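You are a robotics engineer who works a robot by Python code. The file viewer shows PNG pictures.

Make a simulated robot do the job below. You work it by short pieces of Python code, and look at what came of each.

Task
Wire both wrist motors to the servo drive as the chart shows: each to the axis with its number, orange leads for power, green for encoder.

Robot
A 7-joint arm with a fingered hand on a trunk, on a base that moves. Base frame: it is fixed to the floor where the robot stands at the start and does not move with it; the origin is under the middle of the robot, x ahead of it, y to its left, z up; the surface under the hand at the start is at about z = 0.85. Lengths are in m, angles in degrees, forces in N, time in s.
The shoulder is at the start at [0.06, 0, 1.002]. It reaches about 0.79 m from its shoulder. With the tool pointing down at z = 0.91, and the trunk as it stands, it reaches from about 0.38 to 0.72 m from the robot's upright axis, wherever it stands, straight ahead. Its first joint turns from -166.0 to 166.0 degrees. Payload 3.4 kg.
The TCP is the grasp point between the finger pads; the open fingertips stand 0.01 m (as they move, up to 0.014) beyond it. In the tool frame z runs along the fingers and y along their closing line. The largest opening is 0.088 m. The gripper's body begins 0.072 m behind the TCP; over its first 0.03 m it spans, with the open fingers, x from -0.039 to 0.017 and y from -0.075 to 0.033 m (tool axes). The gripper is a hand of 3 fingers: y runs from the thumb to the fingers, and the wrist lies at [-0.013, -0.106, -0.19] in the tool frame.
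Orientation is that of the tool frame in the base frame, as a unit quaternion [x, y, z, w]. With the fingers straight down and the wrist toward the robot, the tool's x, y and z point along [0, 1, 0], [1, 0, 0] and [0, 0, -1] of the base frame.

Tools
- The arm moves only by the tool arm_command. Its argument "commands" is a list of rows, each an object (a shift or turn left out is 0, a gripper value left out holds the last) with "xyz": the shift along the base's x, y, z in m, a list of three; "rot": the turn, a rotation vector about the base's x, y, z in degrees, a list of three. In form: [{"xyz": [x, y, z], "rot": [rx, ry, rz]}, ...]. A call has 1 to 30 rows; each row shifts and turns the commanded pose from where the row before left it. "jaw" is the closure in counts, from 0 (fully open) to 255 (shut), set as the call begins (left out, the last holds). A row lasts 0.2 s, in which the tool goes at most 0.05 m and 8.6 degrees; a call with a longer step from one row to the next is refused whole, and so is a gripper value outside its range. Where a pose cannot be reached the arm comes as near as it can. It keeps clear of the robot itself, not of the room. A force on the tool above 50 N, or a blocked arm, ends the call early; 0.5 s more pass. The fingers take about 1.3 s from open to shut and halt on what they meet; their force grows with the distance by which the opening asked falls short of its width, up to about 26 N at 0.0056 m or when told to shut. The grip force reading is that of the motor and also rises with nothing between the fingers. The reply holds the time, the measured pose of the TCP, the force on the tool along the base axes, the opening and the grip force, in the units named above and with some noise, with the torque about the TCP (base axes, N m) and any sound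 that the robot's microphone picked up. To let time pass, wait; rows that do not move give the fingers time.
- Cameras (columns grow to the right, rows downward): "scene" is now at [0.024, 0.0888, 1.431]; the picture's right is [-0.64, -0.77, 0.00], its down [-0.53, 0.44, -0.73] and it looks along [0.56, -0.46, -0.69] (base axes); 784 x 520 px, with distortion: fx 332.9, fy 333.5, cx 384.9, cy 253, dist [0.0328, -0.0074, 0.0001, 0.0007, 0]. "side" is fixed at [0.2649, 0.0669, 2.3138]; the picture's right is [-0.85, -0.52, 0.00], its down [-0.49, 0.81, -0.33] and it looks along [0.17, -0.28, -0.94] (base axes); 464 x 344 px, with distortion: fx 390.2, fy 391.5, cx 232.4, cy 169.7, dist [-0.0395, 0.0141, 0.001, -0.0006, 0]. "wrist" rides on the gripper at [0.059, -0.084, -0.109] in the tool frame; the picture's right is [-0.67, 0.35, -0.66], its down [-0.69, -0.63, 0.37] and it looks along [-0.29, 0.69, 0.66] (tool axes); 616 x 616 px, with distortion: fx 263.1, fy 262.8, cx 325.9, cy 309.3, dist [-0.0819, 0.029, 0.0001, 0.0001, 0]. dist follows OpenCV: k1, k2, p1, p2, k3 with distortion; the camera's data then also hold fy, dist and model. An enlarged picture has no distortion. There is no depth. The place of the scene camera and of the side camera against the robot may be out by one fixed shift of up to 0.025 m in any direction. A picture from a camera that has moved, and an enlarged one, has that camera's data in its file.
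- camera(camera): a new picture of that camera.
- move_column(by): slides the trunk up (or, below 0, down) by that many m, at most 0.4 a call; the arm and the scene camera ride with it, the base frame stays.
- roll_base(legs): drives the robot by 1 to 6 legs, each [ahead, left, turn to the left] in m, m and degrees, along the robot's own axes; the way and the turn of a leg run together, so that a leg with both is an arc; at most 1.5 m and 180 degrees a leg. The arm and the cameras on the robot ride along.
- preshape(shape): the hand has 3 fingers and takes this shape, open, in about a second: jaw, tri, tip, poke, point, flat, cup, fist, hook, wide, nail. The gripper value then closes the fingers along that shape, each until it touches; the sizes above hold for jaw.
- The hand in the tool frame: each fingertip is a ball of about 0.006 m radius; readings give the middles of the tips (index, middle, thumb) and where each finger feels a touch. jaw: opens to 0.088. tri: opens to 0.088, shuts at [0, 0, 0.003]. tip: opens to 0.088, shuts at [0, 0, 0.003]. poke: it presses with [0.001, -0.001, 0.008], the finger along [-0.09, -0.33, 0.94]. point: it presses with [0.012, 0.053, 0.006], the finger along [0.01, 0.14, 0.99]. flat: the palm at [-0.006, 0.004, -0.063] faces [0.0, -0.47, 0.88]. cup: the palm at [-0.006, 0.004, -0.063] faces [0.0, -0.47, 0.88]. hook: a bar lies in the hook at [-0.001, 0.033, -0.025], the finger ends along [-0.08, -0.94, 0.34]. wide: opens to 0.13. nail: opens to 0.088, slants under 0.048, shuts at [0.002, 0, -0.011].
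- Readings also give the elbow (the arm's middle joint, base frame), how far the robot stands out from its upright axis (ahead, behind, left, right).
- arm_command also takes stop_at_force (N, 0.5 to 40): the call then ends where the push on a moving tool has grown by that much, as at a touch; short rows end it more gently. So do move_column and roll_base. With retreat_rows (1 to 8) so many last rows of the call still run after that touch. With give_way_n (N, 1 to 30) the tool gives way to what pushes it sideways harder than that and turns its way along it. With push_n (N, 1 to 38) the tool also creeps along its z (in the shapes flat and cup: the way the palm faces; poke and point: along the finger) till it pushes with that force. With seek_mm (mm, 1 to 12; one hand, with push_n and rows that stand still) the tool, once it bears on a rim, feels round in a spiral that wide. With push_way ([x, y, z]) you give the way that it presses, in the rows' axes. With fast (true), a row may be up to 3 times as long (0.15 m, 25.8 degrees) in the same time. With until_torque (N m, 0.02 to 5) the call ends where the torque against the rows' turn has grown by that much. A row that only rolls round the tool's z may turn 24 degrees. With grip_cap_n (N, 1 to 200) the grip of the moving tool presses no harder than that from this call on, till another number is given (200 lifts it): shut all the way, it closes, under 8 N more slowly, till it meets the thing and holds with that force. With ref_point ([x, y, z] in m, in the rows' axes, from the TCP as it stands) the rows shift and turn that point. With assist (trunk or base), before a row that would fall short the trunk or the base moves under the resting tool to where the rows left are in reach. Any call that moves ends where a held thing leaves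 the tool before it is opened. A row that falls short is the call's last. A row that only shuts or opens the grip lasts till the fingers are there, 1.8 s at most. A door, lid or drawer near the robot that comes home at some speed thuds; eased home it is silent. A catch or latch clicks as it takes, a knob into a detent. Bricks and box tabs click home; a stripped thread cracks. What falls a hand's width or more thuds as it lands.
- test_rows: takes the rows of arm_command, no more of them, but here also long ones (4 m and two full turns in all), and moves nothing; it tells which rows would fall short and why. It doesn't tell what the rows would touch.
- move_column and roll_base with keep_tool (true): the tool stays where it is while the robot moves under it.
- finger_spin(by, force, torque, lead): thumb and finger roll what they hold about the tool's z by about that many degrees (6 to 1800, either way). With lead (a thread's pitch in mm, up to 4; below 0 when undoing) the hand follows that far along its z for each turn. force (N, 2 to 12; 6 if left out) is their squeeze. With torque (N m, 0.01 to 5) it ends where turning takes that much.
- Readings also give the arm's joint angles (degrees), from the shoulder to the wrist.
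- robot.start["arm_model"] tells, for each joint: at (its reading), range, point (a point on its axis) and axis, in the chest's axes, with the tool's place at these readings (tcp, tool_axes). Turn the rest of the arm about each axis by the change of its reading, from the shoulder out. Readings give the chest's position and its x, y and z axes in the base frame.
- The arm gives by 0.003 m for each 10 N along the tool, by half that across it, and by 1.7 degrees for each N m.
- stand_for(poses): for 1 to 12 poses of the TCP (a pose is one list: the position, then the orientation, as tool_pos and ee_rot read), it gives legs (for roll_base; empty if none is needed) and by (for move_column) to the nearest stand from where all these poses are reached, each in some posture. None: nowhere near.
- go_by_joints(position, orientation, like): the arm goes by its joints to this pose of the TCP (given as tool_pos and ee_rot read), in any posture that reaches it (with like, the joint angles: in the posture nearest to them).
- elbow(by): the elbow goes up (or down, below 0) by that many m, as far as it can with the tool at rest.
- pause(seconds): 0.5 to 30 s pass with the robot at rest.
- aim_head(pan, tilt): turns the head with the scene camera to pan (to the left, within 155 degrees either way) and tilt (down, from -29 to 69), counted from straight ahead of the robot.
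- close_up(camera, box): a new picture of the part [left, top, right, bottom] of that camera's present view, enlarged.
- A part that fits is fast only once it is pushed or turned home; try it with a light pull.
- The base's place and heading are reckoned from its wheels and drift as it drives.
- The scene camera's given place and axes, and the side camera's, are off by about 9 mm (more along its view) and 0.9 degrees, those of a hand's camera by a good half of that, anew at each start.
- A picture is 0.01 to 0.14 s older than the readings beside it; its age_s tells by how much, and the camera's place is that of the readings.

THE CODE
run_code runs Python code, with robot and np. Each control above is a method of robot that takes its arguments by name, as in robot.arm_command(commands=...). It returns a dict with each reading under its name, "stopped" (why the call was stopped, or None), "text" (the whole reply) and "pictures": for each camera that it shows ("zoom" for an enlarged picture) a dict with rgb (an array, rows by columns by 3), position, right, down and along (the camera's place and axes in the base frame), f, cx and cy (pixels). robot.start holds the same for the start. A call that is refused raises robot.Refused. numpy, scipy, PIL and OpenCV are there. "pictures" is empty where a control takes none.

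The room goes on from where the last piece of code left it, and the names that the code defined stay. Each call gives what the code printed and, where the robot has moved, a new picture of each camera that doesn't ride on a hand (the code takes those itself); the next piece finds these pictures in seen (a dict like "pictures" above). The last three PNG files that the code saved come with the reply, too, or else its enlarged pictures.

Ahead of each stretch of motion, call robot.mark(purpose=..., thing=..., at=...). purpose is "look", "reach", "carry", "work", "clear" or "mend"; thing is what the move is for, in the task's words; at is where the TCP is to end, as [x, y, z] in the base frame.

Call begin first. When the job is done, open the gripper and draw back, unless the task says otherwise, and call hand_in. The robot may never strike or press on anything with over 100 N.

Request:
begin()

```text
The code runs in /workdir/runs/start0.
clock: 0.0
tool_pos: [0.4632, 0.0475, 1.2067]
ee_rot: [0.707, 0.707, 0.001, -0.001]
ft_force: [0.4, -0.2, -0.2]
wrist_torque: [0.01, 0.01, 0.0]
finger_gap: 0.0872
grasp_force: 0.1
shape: jaw
fingertips: [[0.0042, 0.0487, 0.0019], [-0.0089, 0.0504, 0.0031], [-0.0001, -0.0499, 0.0005]]
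joint angles: [-9.8, -3.9, -3.0, 75.1, -4.5, 72.0, 6.7]
elbow: [0.077, -0.0018, 1.2638]
trunk travel left (down, up): [-0.475, 0.115]
robot x, y, heading: [-0.0007, 0.0001, 0.0]
stands out: [0.527, 0.245, 0.237, 0.237]
chest position: [-0.0007, 0.0003, 1.0023]
chest axes: [[1.0, 0.0, 0.0005], [0.0, 1.0, -0.0006], [-0.0005, 0.0006, 1.0]]
head pan, tilt: [-39.5, 43.5]
at 0 s; pictures: scene, side
```

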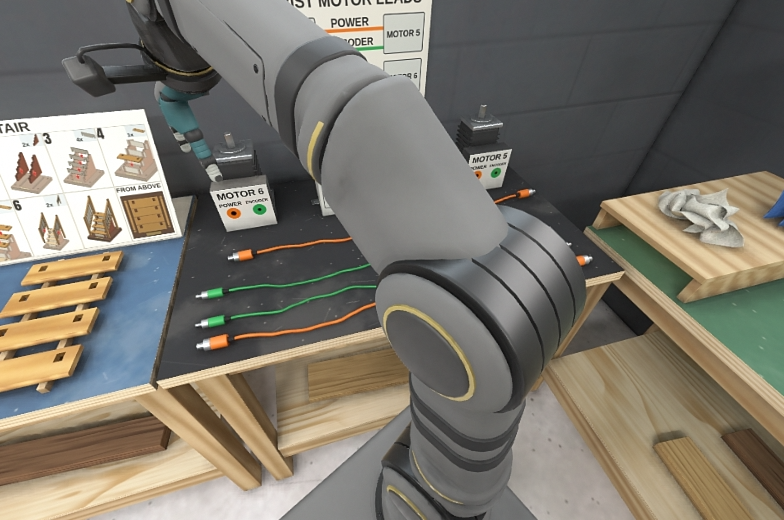

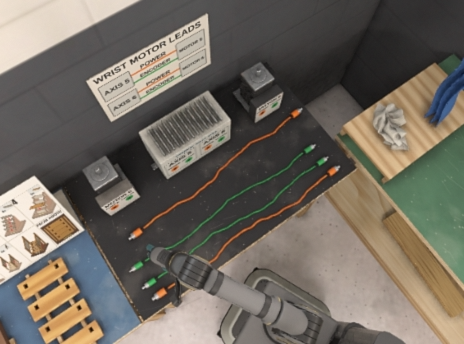

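```python
import numpy as np, cv2
from PIL import Image
print(robot.start.keys())
for k,v in robot.start.items():
    if k not in ('pictures','text'): print(k, v)
for n,p in robot.start['pictures'].items():
    print(n, {k:(v if k!='rgb' else v.shape) for k,v in p.items()})
def save(p,name):
    Image.fromarray(p['rgb']).save(name)
r=robot.close_up(camera='side', box=[70,0,330,200]); print(r['text']); save(r['pictures']['zoom'],'a.png')
print({k:(v if k!='rgb' else v.shape) for k,v in r['pictures']['zoom'].items()})
r=robot.close_up(camera='side', box=[100,90,360,320]); save(r['pictures']['zoom'],'b.png')
r=robot.camera(camera='wrist'); print(r['text']); save(r['pictures']['wrist'],'c.png')
print({k:(v if k!='rgb' else v.shape) for k,v in r['pictures']['wrist'].items()})
```

```text
dict_keys(['stopped', 'text', 'clock', 'tool_pos', 'ee_rot', 'ft_force', 'wrist_torque', 'finger_gap', 'grasp_force', 'shape', 'fingertips', 'joint angles', 'elbow', 'trunk travel left (down, up)', 'robot x, y, heading', 'stands out', 'chest position', 'chest axes', 'head pan, tilt', 'pictures', 'arm_model'])
stopped None
clock 0.0
tool_pos [0.4632, 0.0475, 1.2067]
ee_rot [0.707, 0.707, 0.001, -0.001]
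ft_force [0.4, -0.2, -0.2]
wrist_torque [0.01, 0.01, 0.0]
finger_gap 0.0872
grasp_force 0.1
shape jaw
fingertips [[0.0042, 0.0487, 0.0019], [-0.0089, 0.0504, 0.0031], [-0.0001, -0.0499, 0.0005]]
joint angles [-9.8, -3.9, -3.0, 75.1, -4.5, 72.0, 6.7]
elbow [0.077, -0.0018, 1.2638]
trunk travel left (down, up) [-0.475, 0.115]
robot x, y, heading [-0.0007, 0.0001, 0.0]
stands out [0.527, 0.245, 0.237, 0.237]
chest position [-0.0007, 0.0003, 1.0023]
chest axes [[1.0, 0.0, 0.0005], [0.0, 1.0, -0.0006], [-0.0005, 0.0006, 1.0]]
head pan, tilt [-39.5, 43.5]
arm_model {'at': [-9.78, -3.94, -2.97, 75.14, -4.47, 72.04, 6.71], 'range': [[-164.0, 164.0], [-84.0, 118.0], [-147.0, 147.0], [2.0, 147.0], [-164.0, 164.0], [-115.0, 115.0], [-172.0, 172.0]], 'point': [[0.0604, -0.0005, -0.1532], [0.0605, -0.0006, 0.0003], [0.0552, -0.0015, 0.0783], [0.0769, 0.0003, 0.2624], [0.1594, 0.0099, 0.3269], [0.358, 0.0333, 0.3949], [0.4001, 0.0334, 0.3389]], 'axis': [[-0.0005, 0.0006, -1.0], [-0.1699, 0.9855, 0.0007], [-0.0673, -0.0123, 0.9977], [-0.1187, 0.9929, 0.0042], [0.9402, 0.111, 0.3219], [-0.0934, 0.9932, -0.0696], [0.6014, 0.0006, -0.7989]], 'slides': [False, False, False, False, False, False, False], 'tcp': [0.4638, 0.0461, 0.205], 'tool_axes': [[-0.0001, 1.0, 0.0006], [1.0, 0.0001, -0.0005], [-0.0005, 0.0006, -1.0]]}
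scene {'position': array([0.024 , 0.0888, 1.431 ]), 'right': array([-6.367e-01, -7.711e-01,  1.000e-04]), 'down': array([-0.5306,  0.4379, -0.7257]), 'along': array([ 0.5596, -0.4621, -0.688 ]), 'f': 332.9, 'cx': 384.9, 'cy': 253.0, 'fy': 333.5, 'dist': array([ 0.0328, -0.0074,  0.0001,  0.0007,  0.    ]), 'model': 'radial', 'age_s': 0.051, 'rgb': (520, 784, 3)}
wrist {'position': array([0.3782, 0.106 , 1.3161]), 'right': array([ 0.3489, -0.669 ,  0.6563]), 'down': array([-0.6294, -0.6862, -0.3648]), 'along': array([ 0.6943, -0.2858, -0.6604]), 'f': 263.1, 'cx': 325.9, 'cy': 309.3, 'fy': 262.8, 'dist': array([-0.0819,  0.029 ,  0.0001,  0.0001,  0.    ]), 'model': 'radial', 'age_s': 0.048, 'rgb': (616, 616, 3)}
side {'position': array([0.2649, 0.0669, 2.3138]), 'right': array([-0.8549, -0.5188,  0.    ]), 'down': array([-0.4895,  0.8065, -0.3315]), 'along': array([ 0.172 , -0.2833, -0.9435]), 'f': 390.2, 'cx': 232.4, 'cy': 169.7, 'fy': 391.5, 'dist': array([-0.0395,  0.0141,  0.001 , -0.0006,  0.    ]), 'model': 'radial', 'age_s': 0.048, 'rgb': (344, 464, 3)}
1.72 times; it has an f, cx and cy of its own
{'position': array([0.2649, 0.0669, 2.3138]), 'right': array([-0.8549, -0.5188,  0.    ]), 'down': array([-0.4895,  0.8065, -0.3315]), 'along': array([ 0.172 , -0.2833, -0.9435]), 'f': 672.8, 'cx': 288.6, 'cy': 295.7, 'age_s': 0.048, 'rgb': (348, 464, 3)}
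taken
{'position': array([0.3782, 0.106 , 1.3161]), 'right': array([ 0.3489, -0.669 ,  0.6563]), 'down': array([-0.6294, -0.6862, -0.3648]), 'along': array([ 0.6943, -0.2858, -0.6604]), 'f': 263.1, 'cx': 325.9, 'cy': 309.3, 'fy': 262.8, 'dist': array([-0.0819,  0.029 ,  0.0001,  0.0001,  0.    ]), 'model': 'radial', 'age_s': 0.048, 'rgb': (616, 616, 3)}
at 0 s; pictures: a.png, b.png, c.png
```

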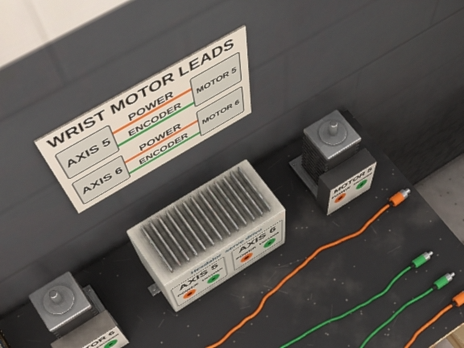

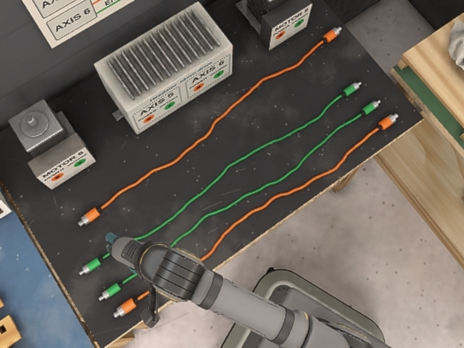

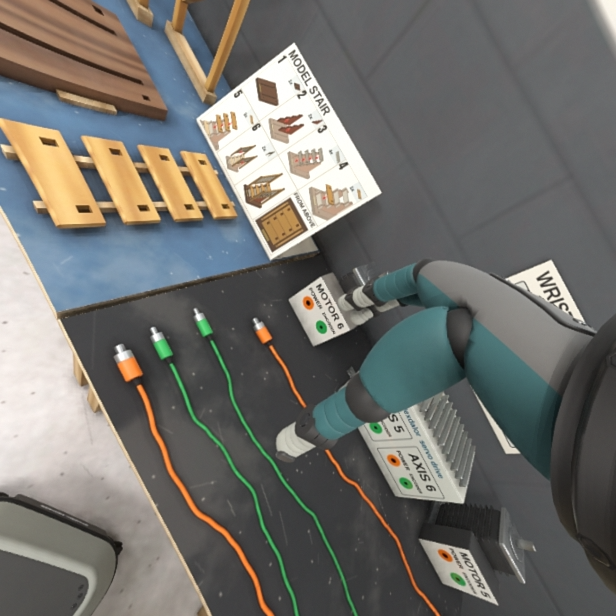

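```python
def zoom(cam,box,name=None):
    r=robot.close_up(camera=cam, box=box); p=r['pictures']['zoom']
    if name: save(p,name)
    return p
z1=zoom('wrist',[90,290,290,420],'a.png')
z2=zoom('wrist',[270,250,390,370],'b.png')
z3=zoom('wrist',[350,400,550,616],'c.png')
print(z1['rgb'].shape,z1['f'],z2['f'],z3['f'])
```

```text
(616, 616, 3) 758.2 1336.9 693.0
at 0 s; pictures: a.png, b.png, c.png
```

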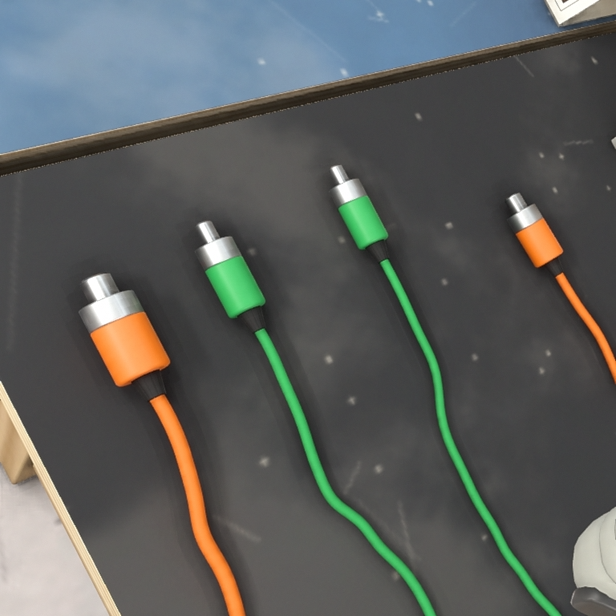

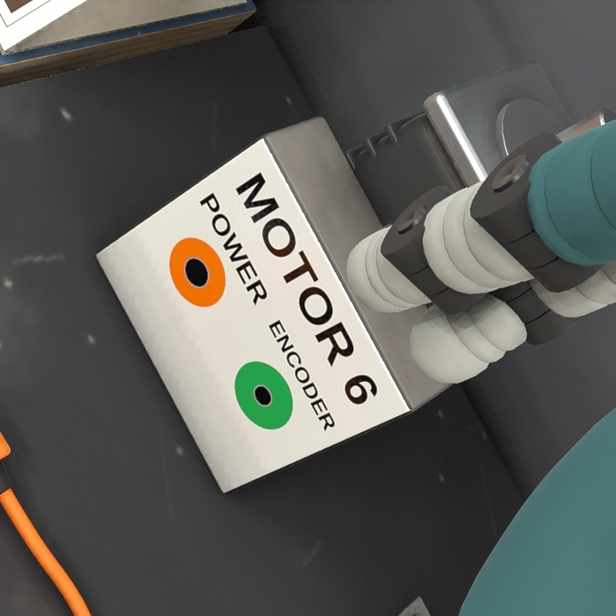

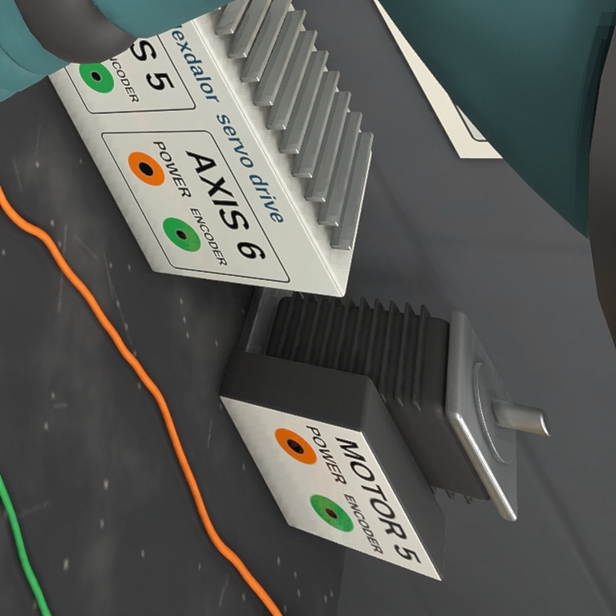

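```python
z4=zoom('scene',[180,240,310,360],'a.png')
z5=zoom('scene',[190,130,320,240],'b.png')
z6=zoom('scene',[450,100,610,280],'c.png')
print(z4['rgb'].shape,z4['f'],z5['f'],z6['f'])
```

```text
(521, 784, 3) 1452.9 1585.8 971.2
at 0 s; pictures: a.png, b.png, c.png
```

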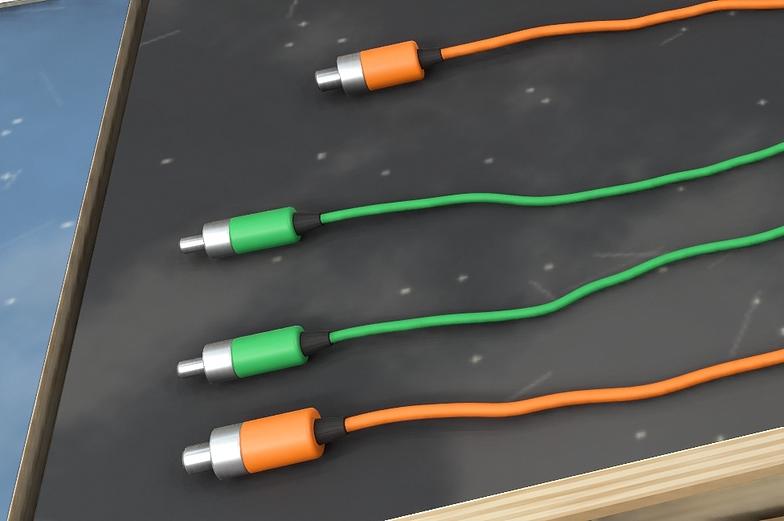

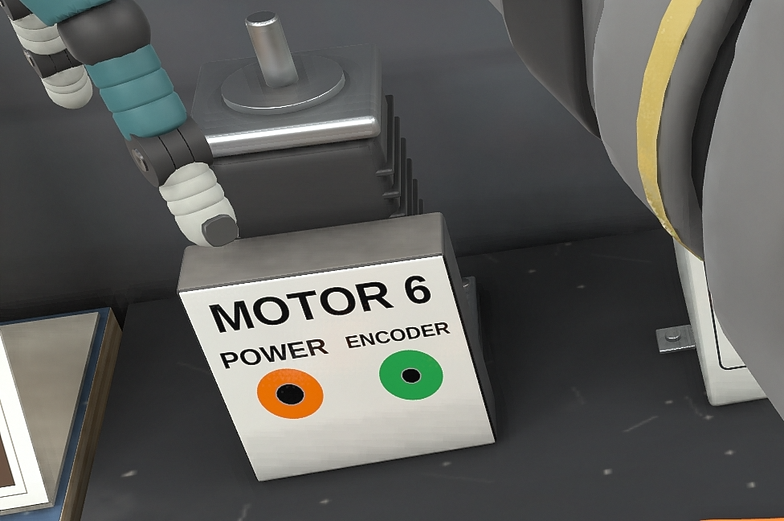

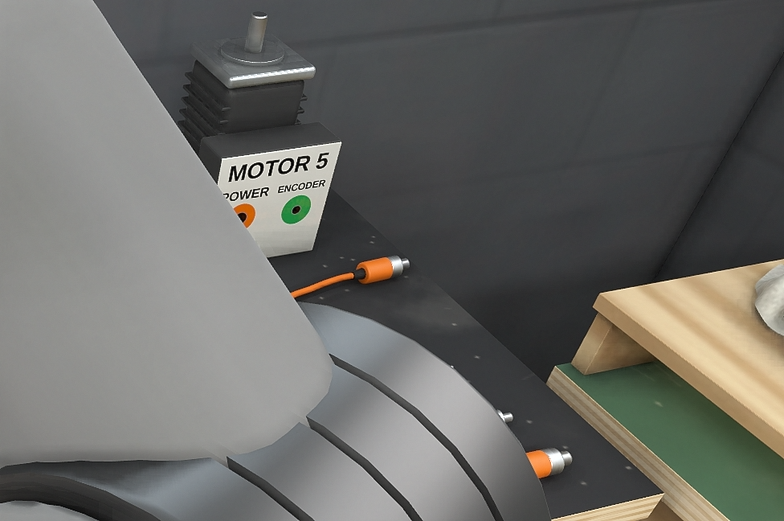

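```python
from scipy.spatial.transform import Rotation as Rot
def camR(p): return np.array([p['right'],p['down'],p['along']]).T
def ray(p,u,v):
    fy=p.get('fy',p['f'])
    if 'dist' in p and p['dist'] is not None:
        K=np.array([[p['f'],0,p['cx']],[0,fy,p['cy']],[0,0,1]])
        x,y=cv2.undistortPointsIter(np.array([[[u,v]]],float),K,np.array(p['dist'],float),None,None,(3,50,1e-9))[0,0]
    else: x,y=(u-p['cx'])/p['f'],(v-p['cy'])/fy
    d=camR(p)@np.array([x,y,1.]); return np.array(p['position'],float),d/np.linalg.norm(d)
def proj(p,X):
    c=camR(p).T@(np.array(X,float)-p['position']); x,y=c[0]/c[2],c[1]/c[2]
    if 'dist' in p and p['dist'] is not None:
        k1,k2,p1,p2,k3=p['dist']; r2=x*x+y*y; s=1+k1*r2+k2*r2*r2+k3*r2**3
        x,y=x*s+2*p1*x*y+p2*(r2+2*x*x), y*s+p1*(r2+2*y*y)+2*p2*x*y
    return np.array([p['f']*x+p['cx'],p.get('fy',p['f'])*y+p['cy']])
def onz(p,u,v,z):
    o,d=ray(p,u,v); return o+d*(z-o[2])/d[2]
def tri(rays):
    A=np.zeros((3,3));b=np.zeros(3)
    for o,d in rays:
        M=np.eye(3)-np.outer(d,d);A+=M;b+=M@o
    X=np.linalg.solve(A,b)
    return X,[float(np.linalg.norm(np.cross(X-o,d))) for o,d in rays]
np.set_printoptions(precision=4,suppress=True,linewidth=160)
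s1=zoom('side',[110,200,190,310],'a.png')
s2=zoom('side',[270,90,360,190],'b.png')
s3=zoom('side',[90,120,240,225],'c.png')
# tips of the left plugs
for nm,a,b in [('O near',(97,277),(184,461)),('G2',(205,223),(179,369)),('G3',(337,166),(181,245)),('O far',(515,195),(316,80))]:
    print(nm,tri([ray(z1,*a),ray(z4,*b)]))
print('M6P',tri([ray(z2,197,272),ray(z5,290,394)]))
print('M6E',tri([ray(z2,263,395),ray(z5,411,375)]))
print('M5P',tri([ray(z3,296,446),ray(z6,241,217)]))
print('M5E',tri([ray(z3,331,514),ray(z6,296,209)]))
print('M6 bl',tri([ray(z2,97,256),ray(z5,259,480)]))
print('M6 br',tri([ray(z2,224,491),ray(z5,494,441)]))
print('M6 tl',tri([ray(z2,265,139),ray(z5,179,293)]))
print('M6 tr',tri([ray(z2,410,411),ray(z5,445,255)]))
```

```text
O near (array([0.4827, 0.1519, 0.9013]), [0.008704341064566997, 0.008704341064566941])
G2 (array([0.5273, 0.1397, 0.9042]), [0.009455149512152901, 0.009455149512152915])
G3 (array([0.5912, 0.1178, 0.9092]), [0.01033362873870006, 0.01033362873870005])
O far (array([0.6594, 0.031 , 0.9052]), [0.012305982770248098, 0.012305982770248152])
M6P (array([ 0.7565, -0.0311,  0.9396]), [0.015069942628167958, 0.015069942628168076])
M6E (array([ 0.7485, -0.0903,  0.9263]), [0.015664132599346407, 0.015664132599346545])
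M5P (array([ 0.5239, -0.6734,  0.9039]), [0.013742812481182627, 0.013742812481182639])
M5E (array([ 0.4965, -0.7275,  0.9054]), [0.013596200588351925, 0.013596200588351901])
M6 bl (array([ 0.7577, -0.0019,  0.8999]), [0.014267970353033102, 0.014267970353033146])
M6 br (array([ 0.7384, -0.1201,  0.8732]), [0.01562869976929256, 0.015628699769292598])
M6 tl (array([ 0.7622, -0.0023,  1.0093]), [0.014677507765639171, 0.014677507765639213])
M6 tr (array([ 0.7543, -0.1283,  0.9791]), [0.016192450190028695, 0.0161924501900288])
at 0 s; pictures: a.png, b.png, c.png
```

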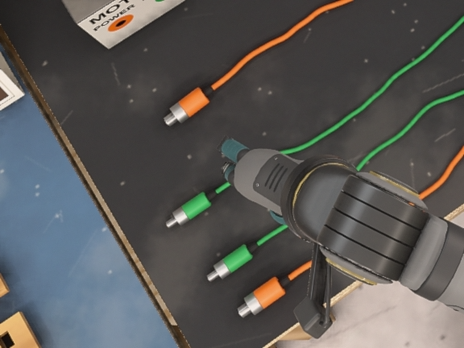

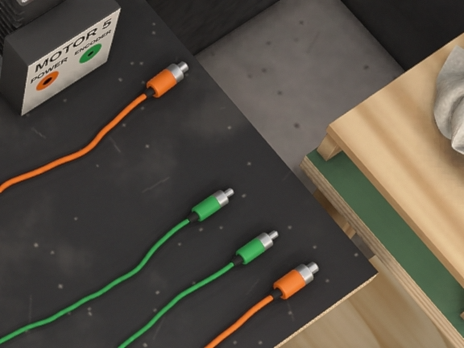

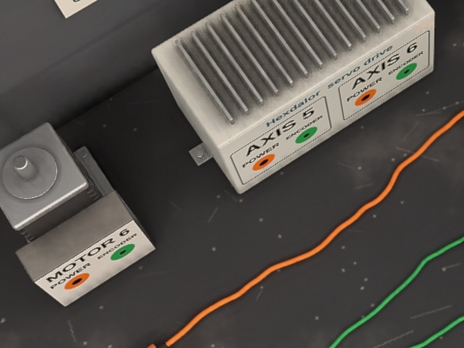

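```python
z7=zoom('wrist',[40,230,340,420],'a.png')
z8=zoom('scene',[130,90,330,400],'b.png')
s4=zoom('side',[50,150,200,340],'c.png')
```

```text
at 0 s; pictures: a.png, b.png, c.png
```

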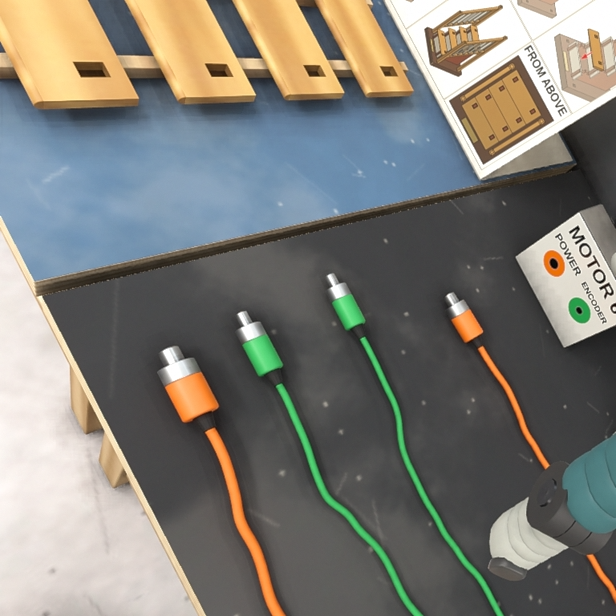

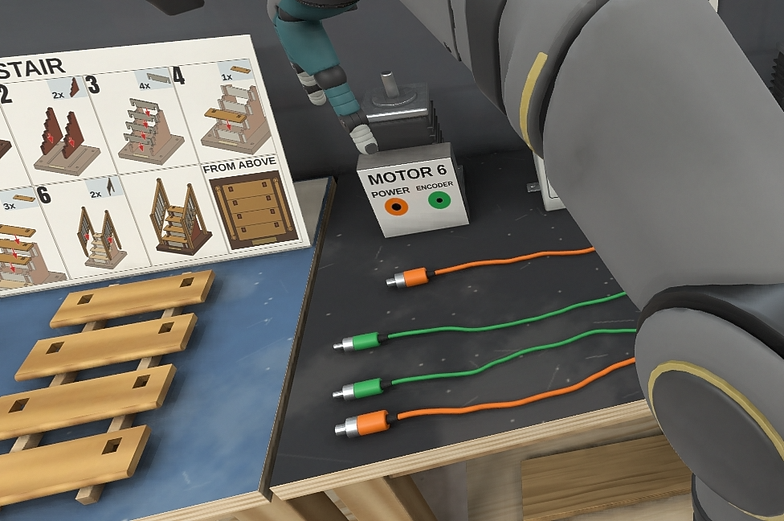

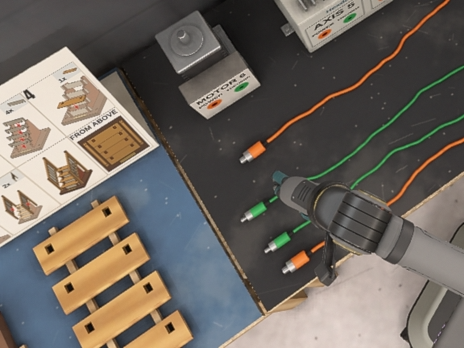

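```python
z9=zoom('scene',[50,0,260,190],'a.png')
z10=zoom('wrist',[255,390,365,500],'b.png')
s5=zoom('side',[130,50,310,190],'c.png')
```

```text
at 0 s; pictures: a.png, b.png, c.png
```

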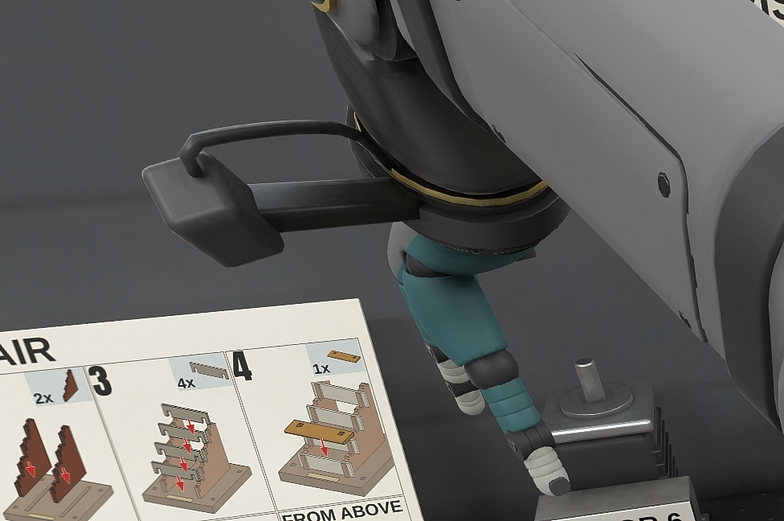

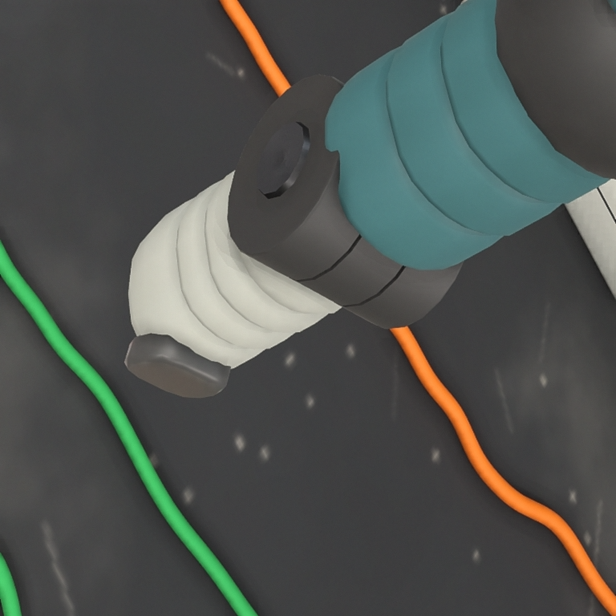

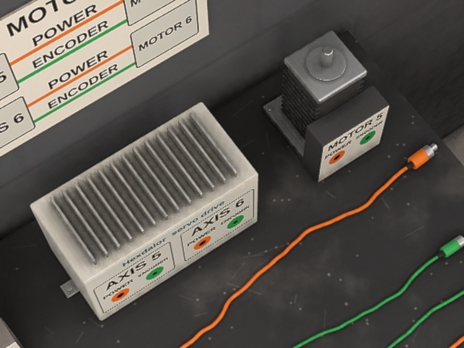

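```python
from scipy.optimize import least_squares
obs={
 'L1':[('w',z1,97,277),('c',z4,184,461),('s',s1,239,313)],
 'L2':[('w',z1,205,223),('c',z4,179,369),('s',s1,207,278)],
 'L3':[('w',z1,337,166),('c',z4,181,245),('s',s1,167,225)],
 'L4':[('w',z1,515,195),('c',z4,316,80),('s',s1,165,123)],
 'R4':[('c',z6,408,263),('s',s2,186,66)],
 'R2':[('c',z6,511,416),('s',s2,277,234)],
 'R1':[('c',z6,570,458),('s',s2,317,266)],
 'R3':[('s',s2,232,191)],
 'M6P':[('w',z2,197,272),('c',z5,290,394),('s',s3,77,281.5)],
 'M6E':[('w',z2,263,395),('c',z5,411,375),('s',s3,123,252)],
 'M5P':[('w',z3,296,446),('c',z6,241.5,217),('s',s2,47,80)],
 'M5E':[('w',z3,331,514),('c',z6,296,209),('s',s2,91,53)],
 'A5P':[('s',s3,263.5,162)],
 'A5E':[('w',z3,96,76),('s',s3,306,135)],
 'A6P':[('w',z3,146,169),('s',s3,365.5,97.5)],
 'A6E':[('w',z3,182,235),('s',s3,406.5,72)],
 'M6bl':[('w',z2,97,256),('c',z5,259,480),('s',s3,66,306)],
 'M6br':[('w',z2,224,491),('c',z5,494,441),('s',s3,157,248)],
 'M6tl':[('w',z2,265,139),('c',z5,179,293),('s',s3,36,284)],
 'M6tr':[('w',z2,410,411),('c',z5,445,255),('s',s3,135,222)],
 'M5tl':[('w',z3,362,431),('c',z6,221,158),('s',s2,28,68)],
 'M5tr':[('w',z3,441,579),('c',z6,341,142),('s',s2,121,8)],
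 'M5bl':[('w',z3,221,395),('s',s2,22,115)],
 'M5br':[('w',z3,289,524),('c',z6,312,250)],
 'Dtr':[('w',z3,344,296),('s',s5,258,175)],
 'Dbr':[('w',z3,154,271),('s',s5,257,222)],
 'Dtl':[('s',s5,82,289)],
 'Dbl':[('s',s5,101,320)],
 'TFL':[('w',z7,43,296),('c',z8,271,488),('s',s4,267,314)],
 'TFR':[('c',z6,663,494),('s',s2,377,273)],
 'M5top':[('w',z3,546,423),('c',z6,259,15),('s',s5,328,51)],
 'M6top':[('c',z5,261,19),('s',s3,20,162)],
 'thumb':[('w',z10,185,305),('c',z5,212,222)],
}
names=list(obs)
Rt0=Rot.from_quat(robot.start['ee_rot']).as_matrix(); P0=np.array(robot.start['tool_pos'])
thumb=P0+Rt0@np.array(robot.start['fingertips'][2])
def corr(p,dt,dr):
    q=dict(p); R=Rot.from_rotvec(dr).as_matrix()@camR(p)
    q['position']=np.array(p['position'])+dt; q['right'],q['down'],q['along']=R.T; return q
X0=[]
for n in names:
    rs=[ray(p,u,v) for c,p,u,v in obs[n]]
    X0.append(tri(rs)[0] if len(rs)>1 else onz(obs[n][0][1],*obs[n][0][2:],0.9))
def unpack(x):
    sh=x[0:3]; C={'w':(x[3:6],x[6:9]),'c':(x[9:12]+sh,x[12:15]),'s':(x[15:18]+sh,x[18:21])}
    return C,x[21],dict(zip(names,x[22:].reshape(-1,3)))
def res(x):
    C,zt,X=unpack(x); r=[x[0:3]/0.012,x[3:6]/0.003,x[6:9]/0.005,x[9:12]/0.006,x[12:15]/0.009,x[15:18]/0.006,x[18:21]/0.009,[(zt-0.85)/0.01]]
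    for n in names:
        for c,p,u,v in obs[n]:
            r.append((proj(corr(p,*C[c]),X[n])-[u,v])/(1.5 if n!='thumb' else 10))
    r.append((X['thumb']-thumb)/0.002)
    for n in ['M6bl','M6br','M5bl','M5br','Dbr','Dbl','TFL','TFR']: r.append([(X[n][2]-zt)/0.001])
    for n in ['L1','L2','L3','L4','R1','R2','R3','R4']: r.append([(X[n][2]-zt-0.009)/0.002])
    r.append([(X['A5P'][2]-X['A5E'][2])/0.0005,(X['A6P'][2]-X['A6E'][2])/0.0005,(X['A6P'][2]-X['A5E'][2])/0.0005,(X['M6P'][2]-X['M6E'][2])/0.0005,(X['M5P'][2]-X['M5E'][2])/0.0005,(X['Dtl'][2]-X['Dtr'][2])/0.0005])
    return np.concatenate(r)
x0=np.concatenate([np.zeros(21),[0.85],np.ravel(X0)])
sol=least_squares(res,x0,loss='soft_l1',x_scale=0.01)
C0,zt,X=unpack(sol.x); print(sol.cost,zt,sol.x[:3]); 
for c in C0: print(c,C0[c][0],np.degrees(C0[c][1]))
e=X['TFL']-X['TFR']; by=e/np.linalg.norm(e); by[2]=0; bx=np.cross(by,[0,0,1]); print('bench yaw',np.degrees(np.arctan2(bx[1],bx[0])))
for n in names: print(n,X[n],' bench:',np.array([X[n]@bx,X[n]@by,X[n][2]-zt]),[np.round(proj(corr(p,*C0[c]),X[n])-[u,v],1).tolist() for c,p,u,v in obs[n]])
```

```text
16.42845039040592 0.8487888492573242 [-0.0037  0.0044 -0.016 ]
w [-0.0003  0.0031  0.0005] [ 0.1614 -0.1181  0.0407]
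c [-0.0039  0.0225 -0.0172] [0.1266 0.1792 0.3102]
s [-0.0043 -0.003  -0.0173] [-0.6791  0.7153 -0.1847]
bench yaw -23.704526265182743
L1 [0.4956 0.1715 0.8586]  bench: [0.3848 0.3563 0.0098] [[-0.3, -1.5], [1.6, 0.0], [-0.2, 0.6]]
L2 [0.5465 0.1589 0.8575]  bench: [0.4365 0.3652 0.0087] [[0.1, -0.8], [0.3, -0.1], [1.0, 0.7]]
L3 [0.6202 0.1355 0.8573]  bench: [0.5134 0.3734 0.0085] [[-0.3, 0.2], [-0.0, -0.4], [-0.2, 0.2]]
L4 [0.6905 0.042  0.8582]  bench: [0.6154 0.316  0.0094] [[-1.6, -0.9], [0.6, -0.3], [0.2, -0.9]]
R4 [ 0.3947 -0.7689  0.8582]  bench: [ 0.6705 -0.5453  0.0095] [[-0.3, 0.4], [0.3, -0.3]]
R2 [ 0.2057 -0.6312  0.8581]  bench: [ 0.4421 -0.4953  0.0094] [[0.2, 0.3], [-0.4, -0.3]]
R1 [ 0.1489 -0.6202  0.8582]  bench: [ 0.3857 -0.508   0.0094] [[-0.1, 0.3], [0.1, -0.3]]
R3 [ 0.2736 -0.6521  0.8578]  bench: [ 0.5127 -0.4871  0.009 ] [[0.0, -0.0]]
M6P [ 0.789  -0.0236  0.9014]  bench: [0.7319 0.2956 0.0526] [[0.3, 0.1], [-0.3, 0.3], [0.2, -0.1]]
M6E [ 0.764  -0.0808  0.9014]  bench: [0.732  0.2332 0.0526] [[0.5, 0.0], [-0.2, 0.5], [-0.1, 0.2]]
M5P [ 0.5185 -0.6429  0.902 ]  bench: [ 0.7332 -0.3802  0.0532] [[0.5, -0.3], [-0.3, 0.4], [0.8, 0.1]]
M5E [ 0.4926 -0.6991  0.902 ]  bench: [ 0.7321 -0.442   0.0532] [[0.8, -0.7], [1.0, 0.5], [-0.1, 0.8]]
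A5P [ 0.6847 -0.2633  0.9019]  bench: [0.7328 0.0342 0.0531] [[0.0, -0.0]]
A5E [ 0.6588 -0.3203  0.9019]  bench: [ 0.732  -0.0284  0.0531] [[0.4, -0.4], [0.6, 0.4]]
A6P [ 0.623  -0.4015  0.9019]  bench: [ 0.7318 -0.1172  0.0531] [[0.2, -0.3], [0.5, 0.3]]
A6E [ 0.5976 -0.4588  0.9019]  bench: [ 0.7317 -0.1799  0.0531] [[-0.4, -0.2], [0.6, -0.3]]
M6bl [0.8016 0.0055 0.8488]  bench: [ 0.7318  0.3273 -0.    ] [[0.4, -0.1], [0.0, 0.3], [-0.0, 0.5]]
M6br [ 0.7513 -0.1106  0.8488]  bench: [ 0.7324  0.2008 -0.    ] [[0.6, 0.5], [-0.1, 0.4], [-1.6, 0.8]]
M6tl [0.8007 0.0059 0.972 ]  bench: [0.7307 0.3273 0.1232] [[-1.2, 0.4], [-0.3, -1.1], [0.1, -1.4]]
M6tr [ 0.7494 -0.1107  0.9718]  bench: [0.7307 0.1999 0.123 ] [[0.4, 1.3], [-2.5, 0.5], [-0.4, -1.3]]
M5tl [ 0.5318 -0.6087  0.9727]  bench: [ 0.7316 -0.3435  0.1239] [[-0.2, 0.3], [-0.1, -0.1], [-0.3, -0.2]]
M5tr [ 0.4813 -0.7294  0.9703]  bench: [ 0.734  -0.4744  0.1215] [[-0.1, -0.0], [0.8, -0.1], [-0.9, 0.1]]
M5bl [ 0.5321 -0.6132  0.8487]  bench: [ 0.7337 -0.3476 -0.0001] [[0.1, 0.2], [-0.5, -0.0]]
M5br [ 0.4801 -0.728   0.8488]  bench: [ 0.7323 -0.4735 -0.    ] [[-0.2, 0.0], [0.0, -0.2]]
Dtr [ 0.5825 -0.497   1.0172]  bench: [ 0.7332 -0.2209  0.1685] [[-0.1, 0.2], [-0.5, -0.2]]
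Dbr [ 0.5815 -0.4979  0.8489]  bench: [ 0.7326 -0.2221  0.0001] [[-0.4, 0.0], [0.1, -0.5]]
Dtl [ 0.7002 -0.2156  1.0172]  bench: [0.7278 0.0841 0.1685] [[0.0, -0.0]]
Dbl [ 0.7032 -0.2252  0.8488]  bench: [0.7344 0.0765 0.    ] [[0.0, -0.0]]
TFL [0.4794 0.2472 0.8486]  bench: [ 0.3396  0.419  -0.0002] [[-0.2, 0.4], [-1.5, -0.5], [0.6, -1.6]]
TFR [ 0.0846 -0.6519  0.8486]  bench: [ 0.3396 -0.5629 -0.0002] [[-0.1, -0.9], [0.5, 0.9]]
M5top [ 0.5867 -0.7041  1.0674]  bench: [ 0.8203 -0.4088  0.2186] [[-0.1, -0.1], [0.5, -0.2], [-0.4, 0.3]]
M6top [ 0.8592 -0.0881  1.0656]  bench: [0.8221 0.2648 0.2168] [[-0.1, 0.0], [0.1, -0.1]]
thumb [0.4135 0.0461 1.2063]  bench: [0.3601 0.2085 0.3575] [[-0.9, 0.6], [-6.2, 0.9]]
at 0 s; pictures: none, as the robot has not moved
```

```python
def cc(p,c): return corr(p,*C0[c])
B=np.array([bx,by,[0,0,1.]]).T   # bench -> base
def tob(X): return B.T@np.array(X)
side0=robot.start['pictures']['side']; scene0=robot.start['pictures']['scene']; wrist0=robot.start['pictures']['wrist']
for uv in [(337,135),(400,213),(463,290)]: print('green edge',tob(onz(cc(side0,'s'),*uv,0.85)))
for uv in [(100,345),(140,322)]: print('blue edge',tob(onz(cc(side0,'s'),*uv,0.85)))
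print('housing',[ (Rt0.T@(cc(z9,'c')['position']+ray(cc(z9,'c'),u,v)[1]*(x-cc(z9,'c')['position'][0])/ray(cc(z9,'c'),u,v)[1][0]-P0)).round(3) for u,v in [(142,170),(172,228),(228,267),(283,252),(198,149)] for x in (0.355,0.38)])
print('cam in z9',proj(cc(z9,'c'),cc(wrist0,'w')['position']))
c=proj(cc(wrist0,'w'),X['L1']-by*0.035); zl1=zoom('wrist',[c[0]-50,c[1]-50,c[0]+50,c[1]+50],'a.png')
c=proj(cc(scene0,'c'),(X['L1']+X['L2'])/2-by*0.035); zl2=zoom('scene',[c[0]-65,c[1]-43,c[0]+65,c[1]+43],'b.png')
sb=zoom('side',[190,230,400,344],'c.png')
print(zl1['f'],zl2['f'])
```

```text
green edge [ 0.4966 -0.5917  0.85  ]
green edge [ 0.1069 -0.5803  0.85  ]
green edge [-0.2374 -0.5744  0.85  ]
blue edge [0.3612 0.5806 0.85  ]
blue edge [0.3463 0.431  0.85  ]
housing [array([ 0.071, -0.108, -0.141]), array([ 0.071, -0.083, -0.137]), array([ 0.072, -0.108, -0.128]), array([ 0.072, -0.083, -0.122]), array([ 0.065, -0.108, -0.117]), array([ 0.065, -0.083, -0.11 ]), array([ 0.051, -0.108, -0.118]), array([ 0.05 , -0.083, -0.112]), array([ 0.058, -0.108, -0.144]), array([ 0.057, -0.083, -0.139])]
cam in z9 [242.5967 268.9021]
1458.9 2025.5
at 0 s; pictures: a.png, b.png, c.png
```

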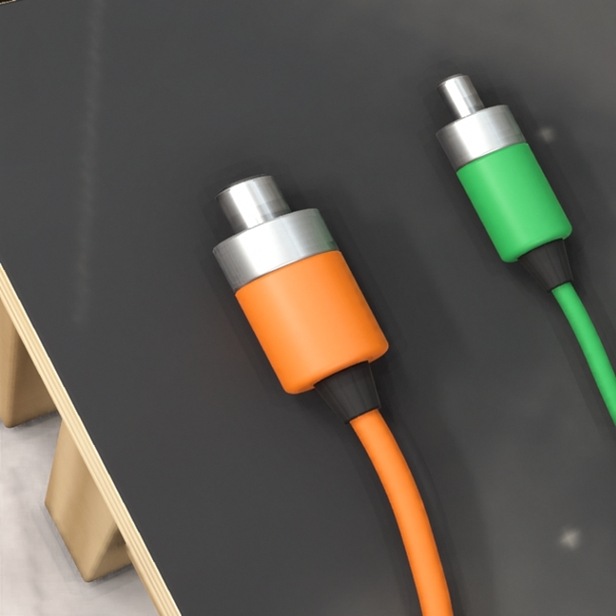

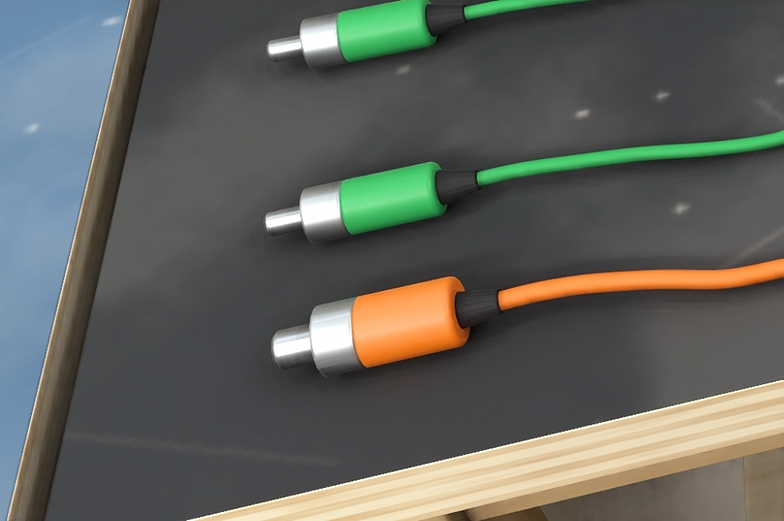

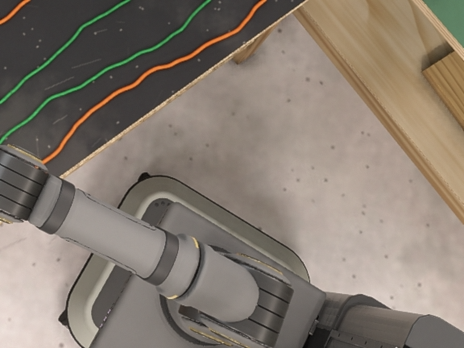

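```python
from scipy.ndimage import map_coordinates, gaussian_filter
def projN(p,Xs):
    c=(np.asarray(Xs)-p['position'])@camR(p); x,y=c[:,0]/c[:,2],c[:,1]/c[:,2]
    if p.get('dist') is not None:
        k1,k2,p1,p2,k3=p['dist']; r2=x*x+y*y; s=1+k1*r2+k2*r2*r2
        x,y=x*s+2*p1*x*y+p2*(r2+2*x*x), y*s+p1*(r2+2*y*y)+2*p2*x*y
    return np.stack([p['f']*x+p['cx'],p.get('fy',p['f'])*y+p['cy']],1)
def unit(v): v=np.array(v,float); return v/np.linalg.norm(v)
# plug: S = centre of the shoulder (collar's front), d = pin direction; dims rp,Lp,R,Lc,Lb(total to the rear end)
def plug_pts(S,d,dm,o,parts=('pin','collar','body','joint','front','tip')):
    rp,Lp,R,Lc,Lb=dm[:5]
    w=o-S; w=w-d*(w@d); D=np.linalg.norm(w); e1=w/D; e2=np.cross(d,e1)
    P=[];T=[]
    def sil(r,s0,s1,n):
        a=np.arccos(r/D)
        for sg in (1,-1):
            for s in np.linspace(s0,s1,n):
                P.append(S+d*s+r*(np.cos(a)*e1+sg*np.sin(a)*e2)); T.append(d)
    def arc(r,s,a0,a1,n):
        for a in np.radians(np.linspace(a0,a1,n)):
            P.append(S+d*s+r*(np.cos(a)*e1+np.sin(a)*e2)); T.append(-np.sin(a)*e1+np.cos(a)*e2)
    if 'pin' in parts: sil(rp,Lp*0.45,Lp*0.82,6)
    if 'collar' in parts: sil(R,-Lc*0.85,-Lc*0.15,7)
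    if 'body' in parts: sil(R,-Lb+0.005,-Lc-0.002,14)
    if 'joint' in parts: arc(R,-Lc,-70,70,18)
    if 'front' in parts: arc(R-0.0003,0,-70,70,14)
    if 'tip' in parts: arc(rp-0.0008,Lp,-55,55,8)
    if 'rear' in parts: arc(R-0.0015,-Lb,110,150,5);arc(R-0.0015,-Lb,210,250,5)
    return np.array(P),np.array(T)
def edges(p,P,T,k,img=None):
    uv=projN(p,P); t=projN(p,P+T*1e-4)-uv; t/=np.linalg.norm(t,axis=1)[:,None]; n=np.stack([-t[:,1],t[:,0]],1)
    if img is None: img=gaussian_filter(p['rgb'].astype(float),(0.8,0.8,0))
    s=np.arange(-k-1,k+1.01,0.5); prof=0
    for off in (-1.5,0,1.5):
        q=uv[:,None,:]+n[:,None,:]*s[None,:,None]+t[:,None,:]*off
        prof=prof+np.stack([map_coordinates(img[...,c],[q[...,1],q[...,0]],order=1,mode='nearest') for c in range(3)],-1)/3
    g=np.linalg.norm(prof[:,2:]-prof[:,:-2],axis=-1); ss=s[1:-1]
    i=np.argmax(g*np.exp(-0.5*(ss/(k*1.0))**2),1); i=np.clip(i,1,len(ss)-2); ar=np.arange(len(i))
    a,b,c=g[ar,i-1],g[ar,i],g[ar,i+1]; den=a-2*b+c; dd=np.where(den<-1e-6,0.5*(a-c)/np.minimum(den,-1e-6),0).clip(-1,1)
    return uv+n*(ss[i]+0.5*dd)[:,None],n,np.clip((b-4)/12,0,1)
def fit_edges(x0,model,pics,prior=None,ks=(10,7,5,3,2.5),xs=1e-3):
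    x=np.array(x0,float); imgs=[gaussian_filter(p['rgb'].astype(float),(0.8,0.8,0)) for p in pics]
    for k in ks:
        E=[edges(p,*model(x,p),k,im) for p,im in zip(pics,imgs)]
        def rr(x):
            r=[((projN(p,model(x,p)[0])-e[0])*e[1]).sum(1)*e[2] for p,e in zip(pics,E)]
            if prior is not None: r.append(np.atleast_1d(prior(x)))
            return np.concatenate(r)
        s=least_squares(rr,x,loss='cauchy',f_scale=max(0.7,k/4),x_scale=xs); x=s.x
    return x,float(np.median(np.abs(s.fun)))
def overlay(p,P,name=None,sc=1,col=(255,0,255),im=None):
    im=p['rgb'].copy() if im is None else im
    for u,v in projN(p,P): 
        if abs(u)<5000 and abs(v)<5000: cv2.circle(im,(int(round(u*16)),int(round(v*16))),20,col,-1,cv2.LINE_AA,4)
    if name: Image.fromarray(im).save(name)
    return im
def dirv(yaw,pit): return np.array([np.cos(yaw)*np.cos(pit),np.sin(yaw)*np.cos(pit),np.sin(pit)])
A,Bc=cc(zl1,'w'),cc(zl2,'c')
for nm,(a1,b1),(a2,b2) in [('L1',((243,190),(277,350)),((364,415),(498,300))),('L2',((452,80),(268,222)),((561,286),(477,178)))]:
    t=tri([ray(A,*a1),ray(Bc,*b1)]); e=tri([ray(A,*a2),ray(Bc,*b2)]); print(nm,t,e,np.linalg.norm(t[0]-e[0]))
    d=unit(t[0]-e[0]); dm0=[0.007,0.015,0.0135,0.014,0.052] if nm=='L1' else [0.0048,0.015,0.011,0.015,0.052]
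    x0=np.r_[t[0]-d*0.015,np.arctan2(d[1],d[0]),0,dm0]
    mod=lambda x,p: plug_pts(x[:3],dirv(x[3],x[4]),x[5:],p['position'],('pin','collar','body','joint','front','tip','rear'))
    x,e=fit_edges(x0,mod,[A,Bc]); print(x,e,np.degrees(x[3:5]))
    if nm=='L1': i1=overlay(A,mod(x,A)[0]); i2=overlay(Bc,mod(x,Bc)[0]); DO=x[5:].copy()
    else: overlay(A,mod(x,A)[0],'a.png',im=i1); overlay(Bc,mod(x,Bc)[0],'b.png',im=i2); DG=x[5:].copy()
```

```text
L1 (array([0.4922, 0.1703, 0.8629]), [0.0004639080394149977, 0.000463908039415034]) (array([0.4676, 0.1117, 0.8619]), [0.00022716566906904424, 0.0002271656690690414]) 0.06357958106005572
[0.4883 0.1593 0.8617 1.1632 0.0286 0.0056 0.0124 0.011  0.0124 0.0283] 0.2952143216490515 [66.6476  1.6379]
L2 (array([0.5445, 0.1587, 0.8599]), [0.00019765760299218855, 0.00019765760299225352]) (array([0.5189, 0.0997, 0.8596]), [3.655963031058513e-05, 3.655963031054619e-05]) 0.06426585374782534
[0.5393 0.1477 0.86   1.184  0.0599 0.0018 0.0124 0.009  0.0141 0.0213] 0.07285929190475293 [67.8389  3.4298]
at 0 s; pictures: a.png, b.png
```

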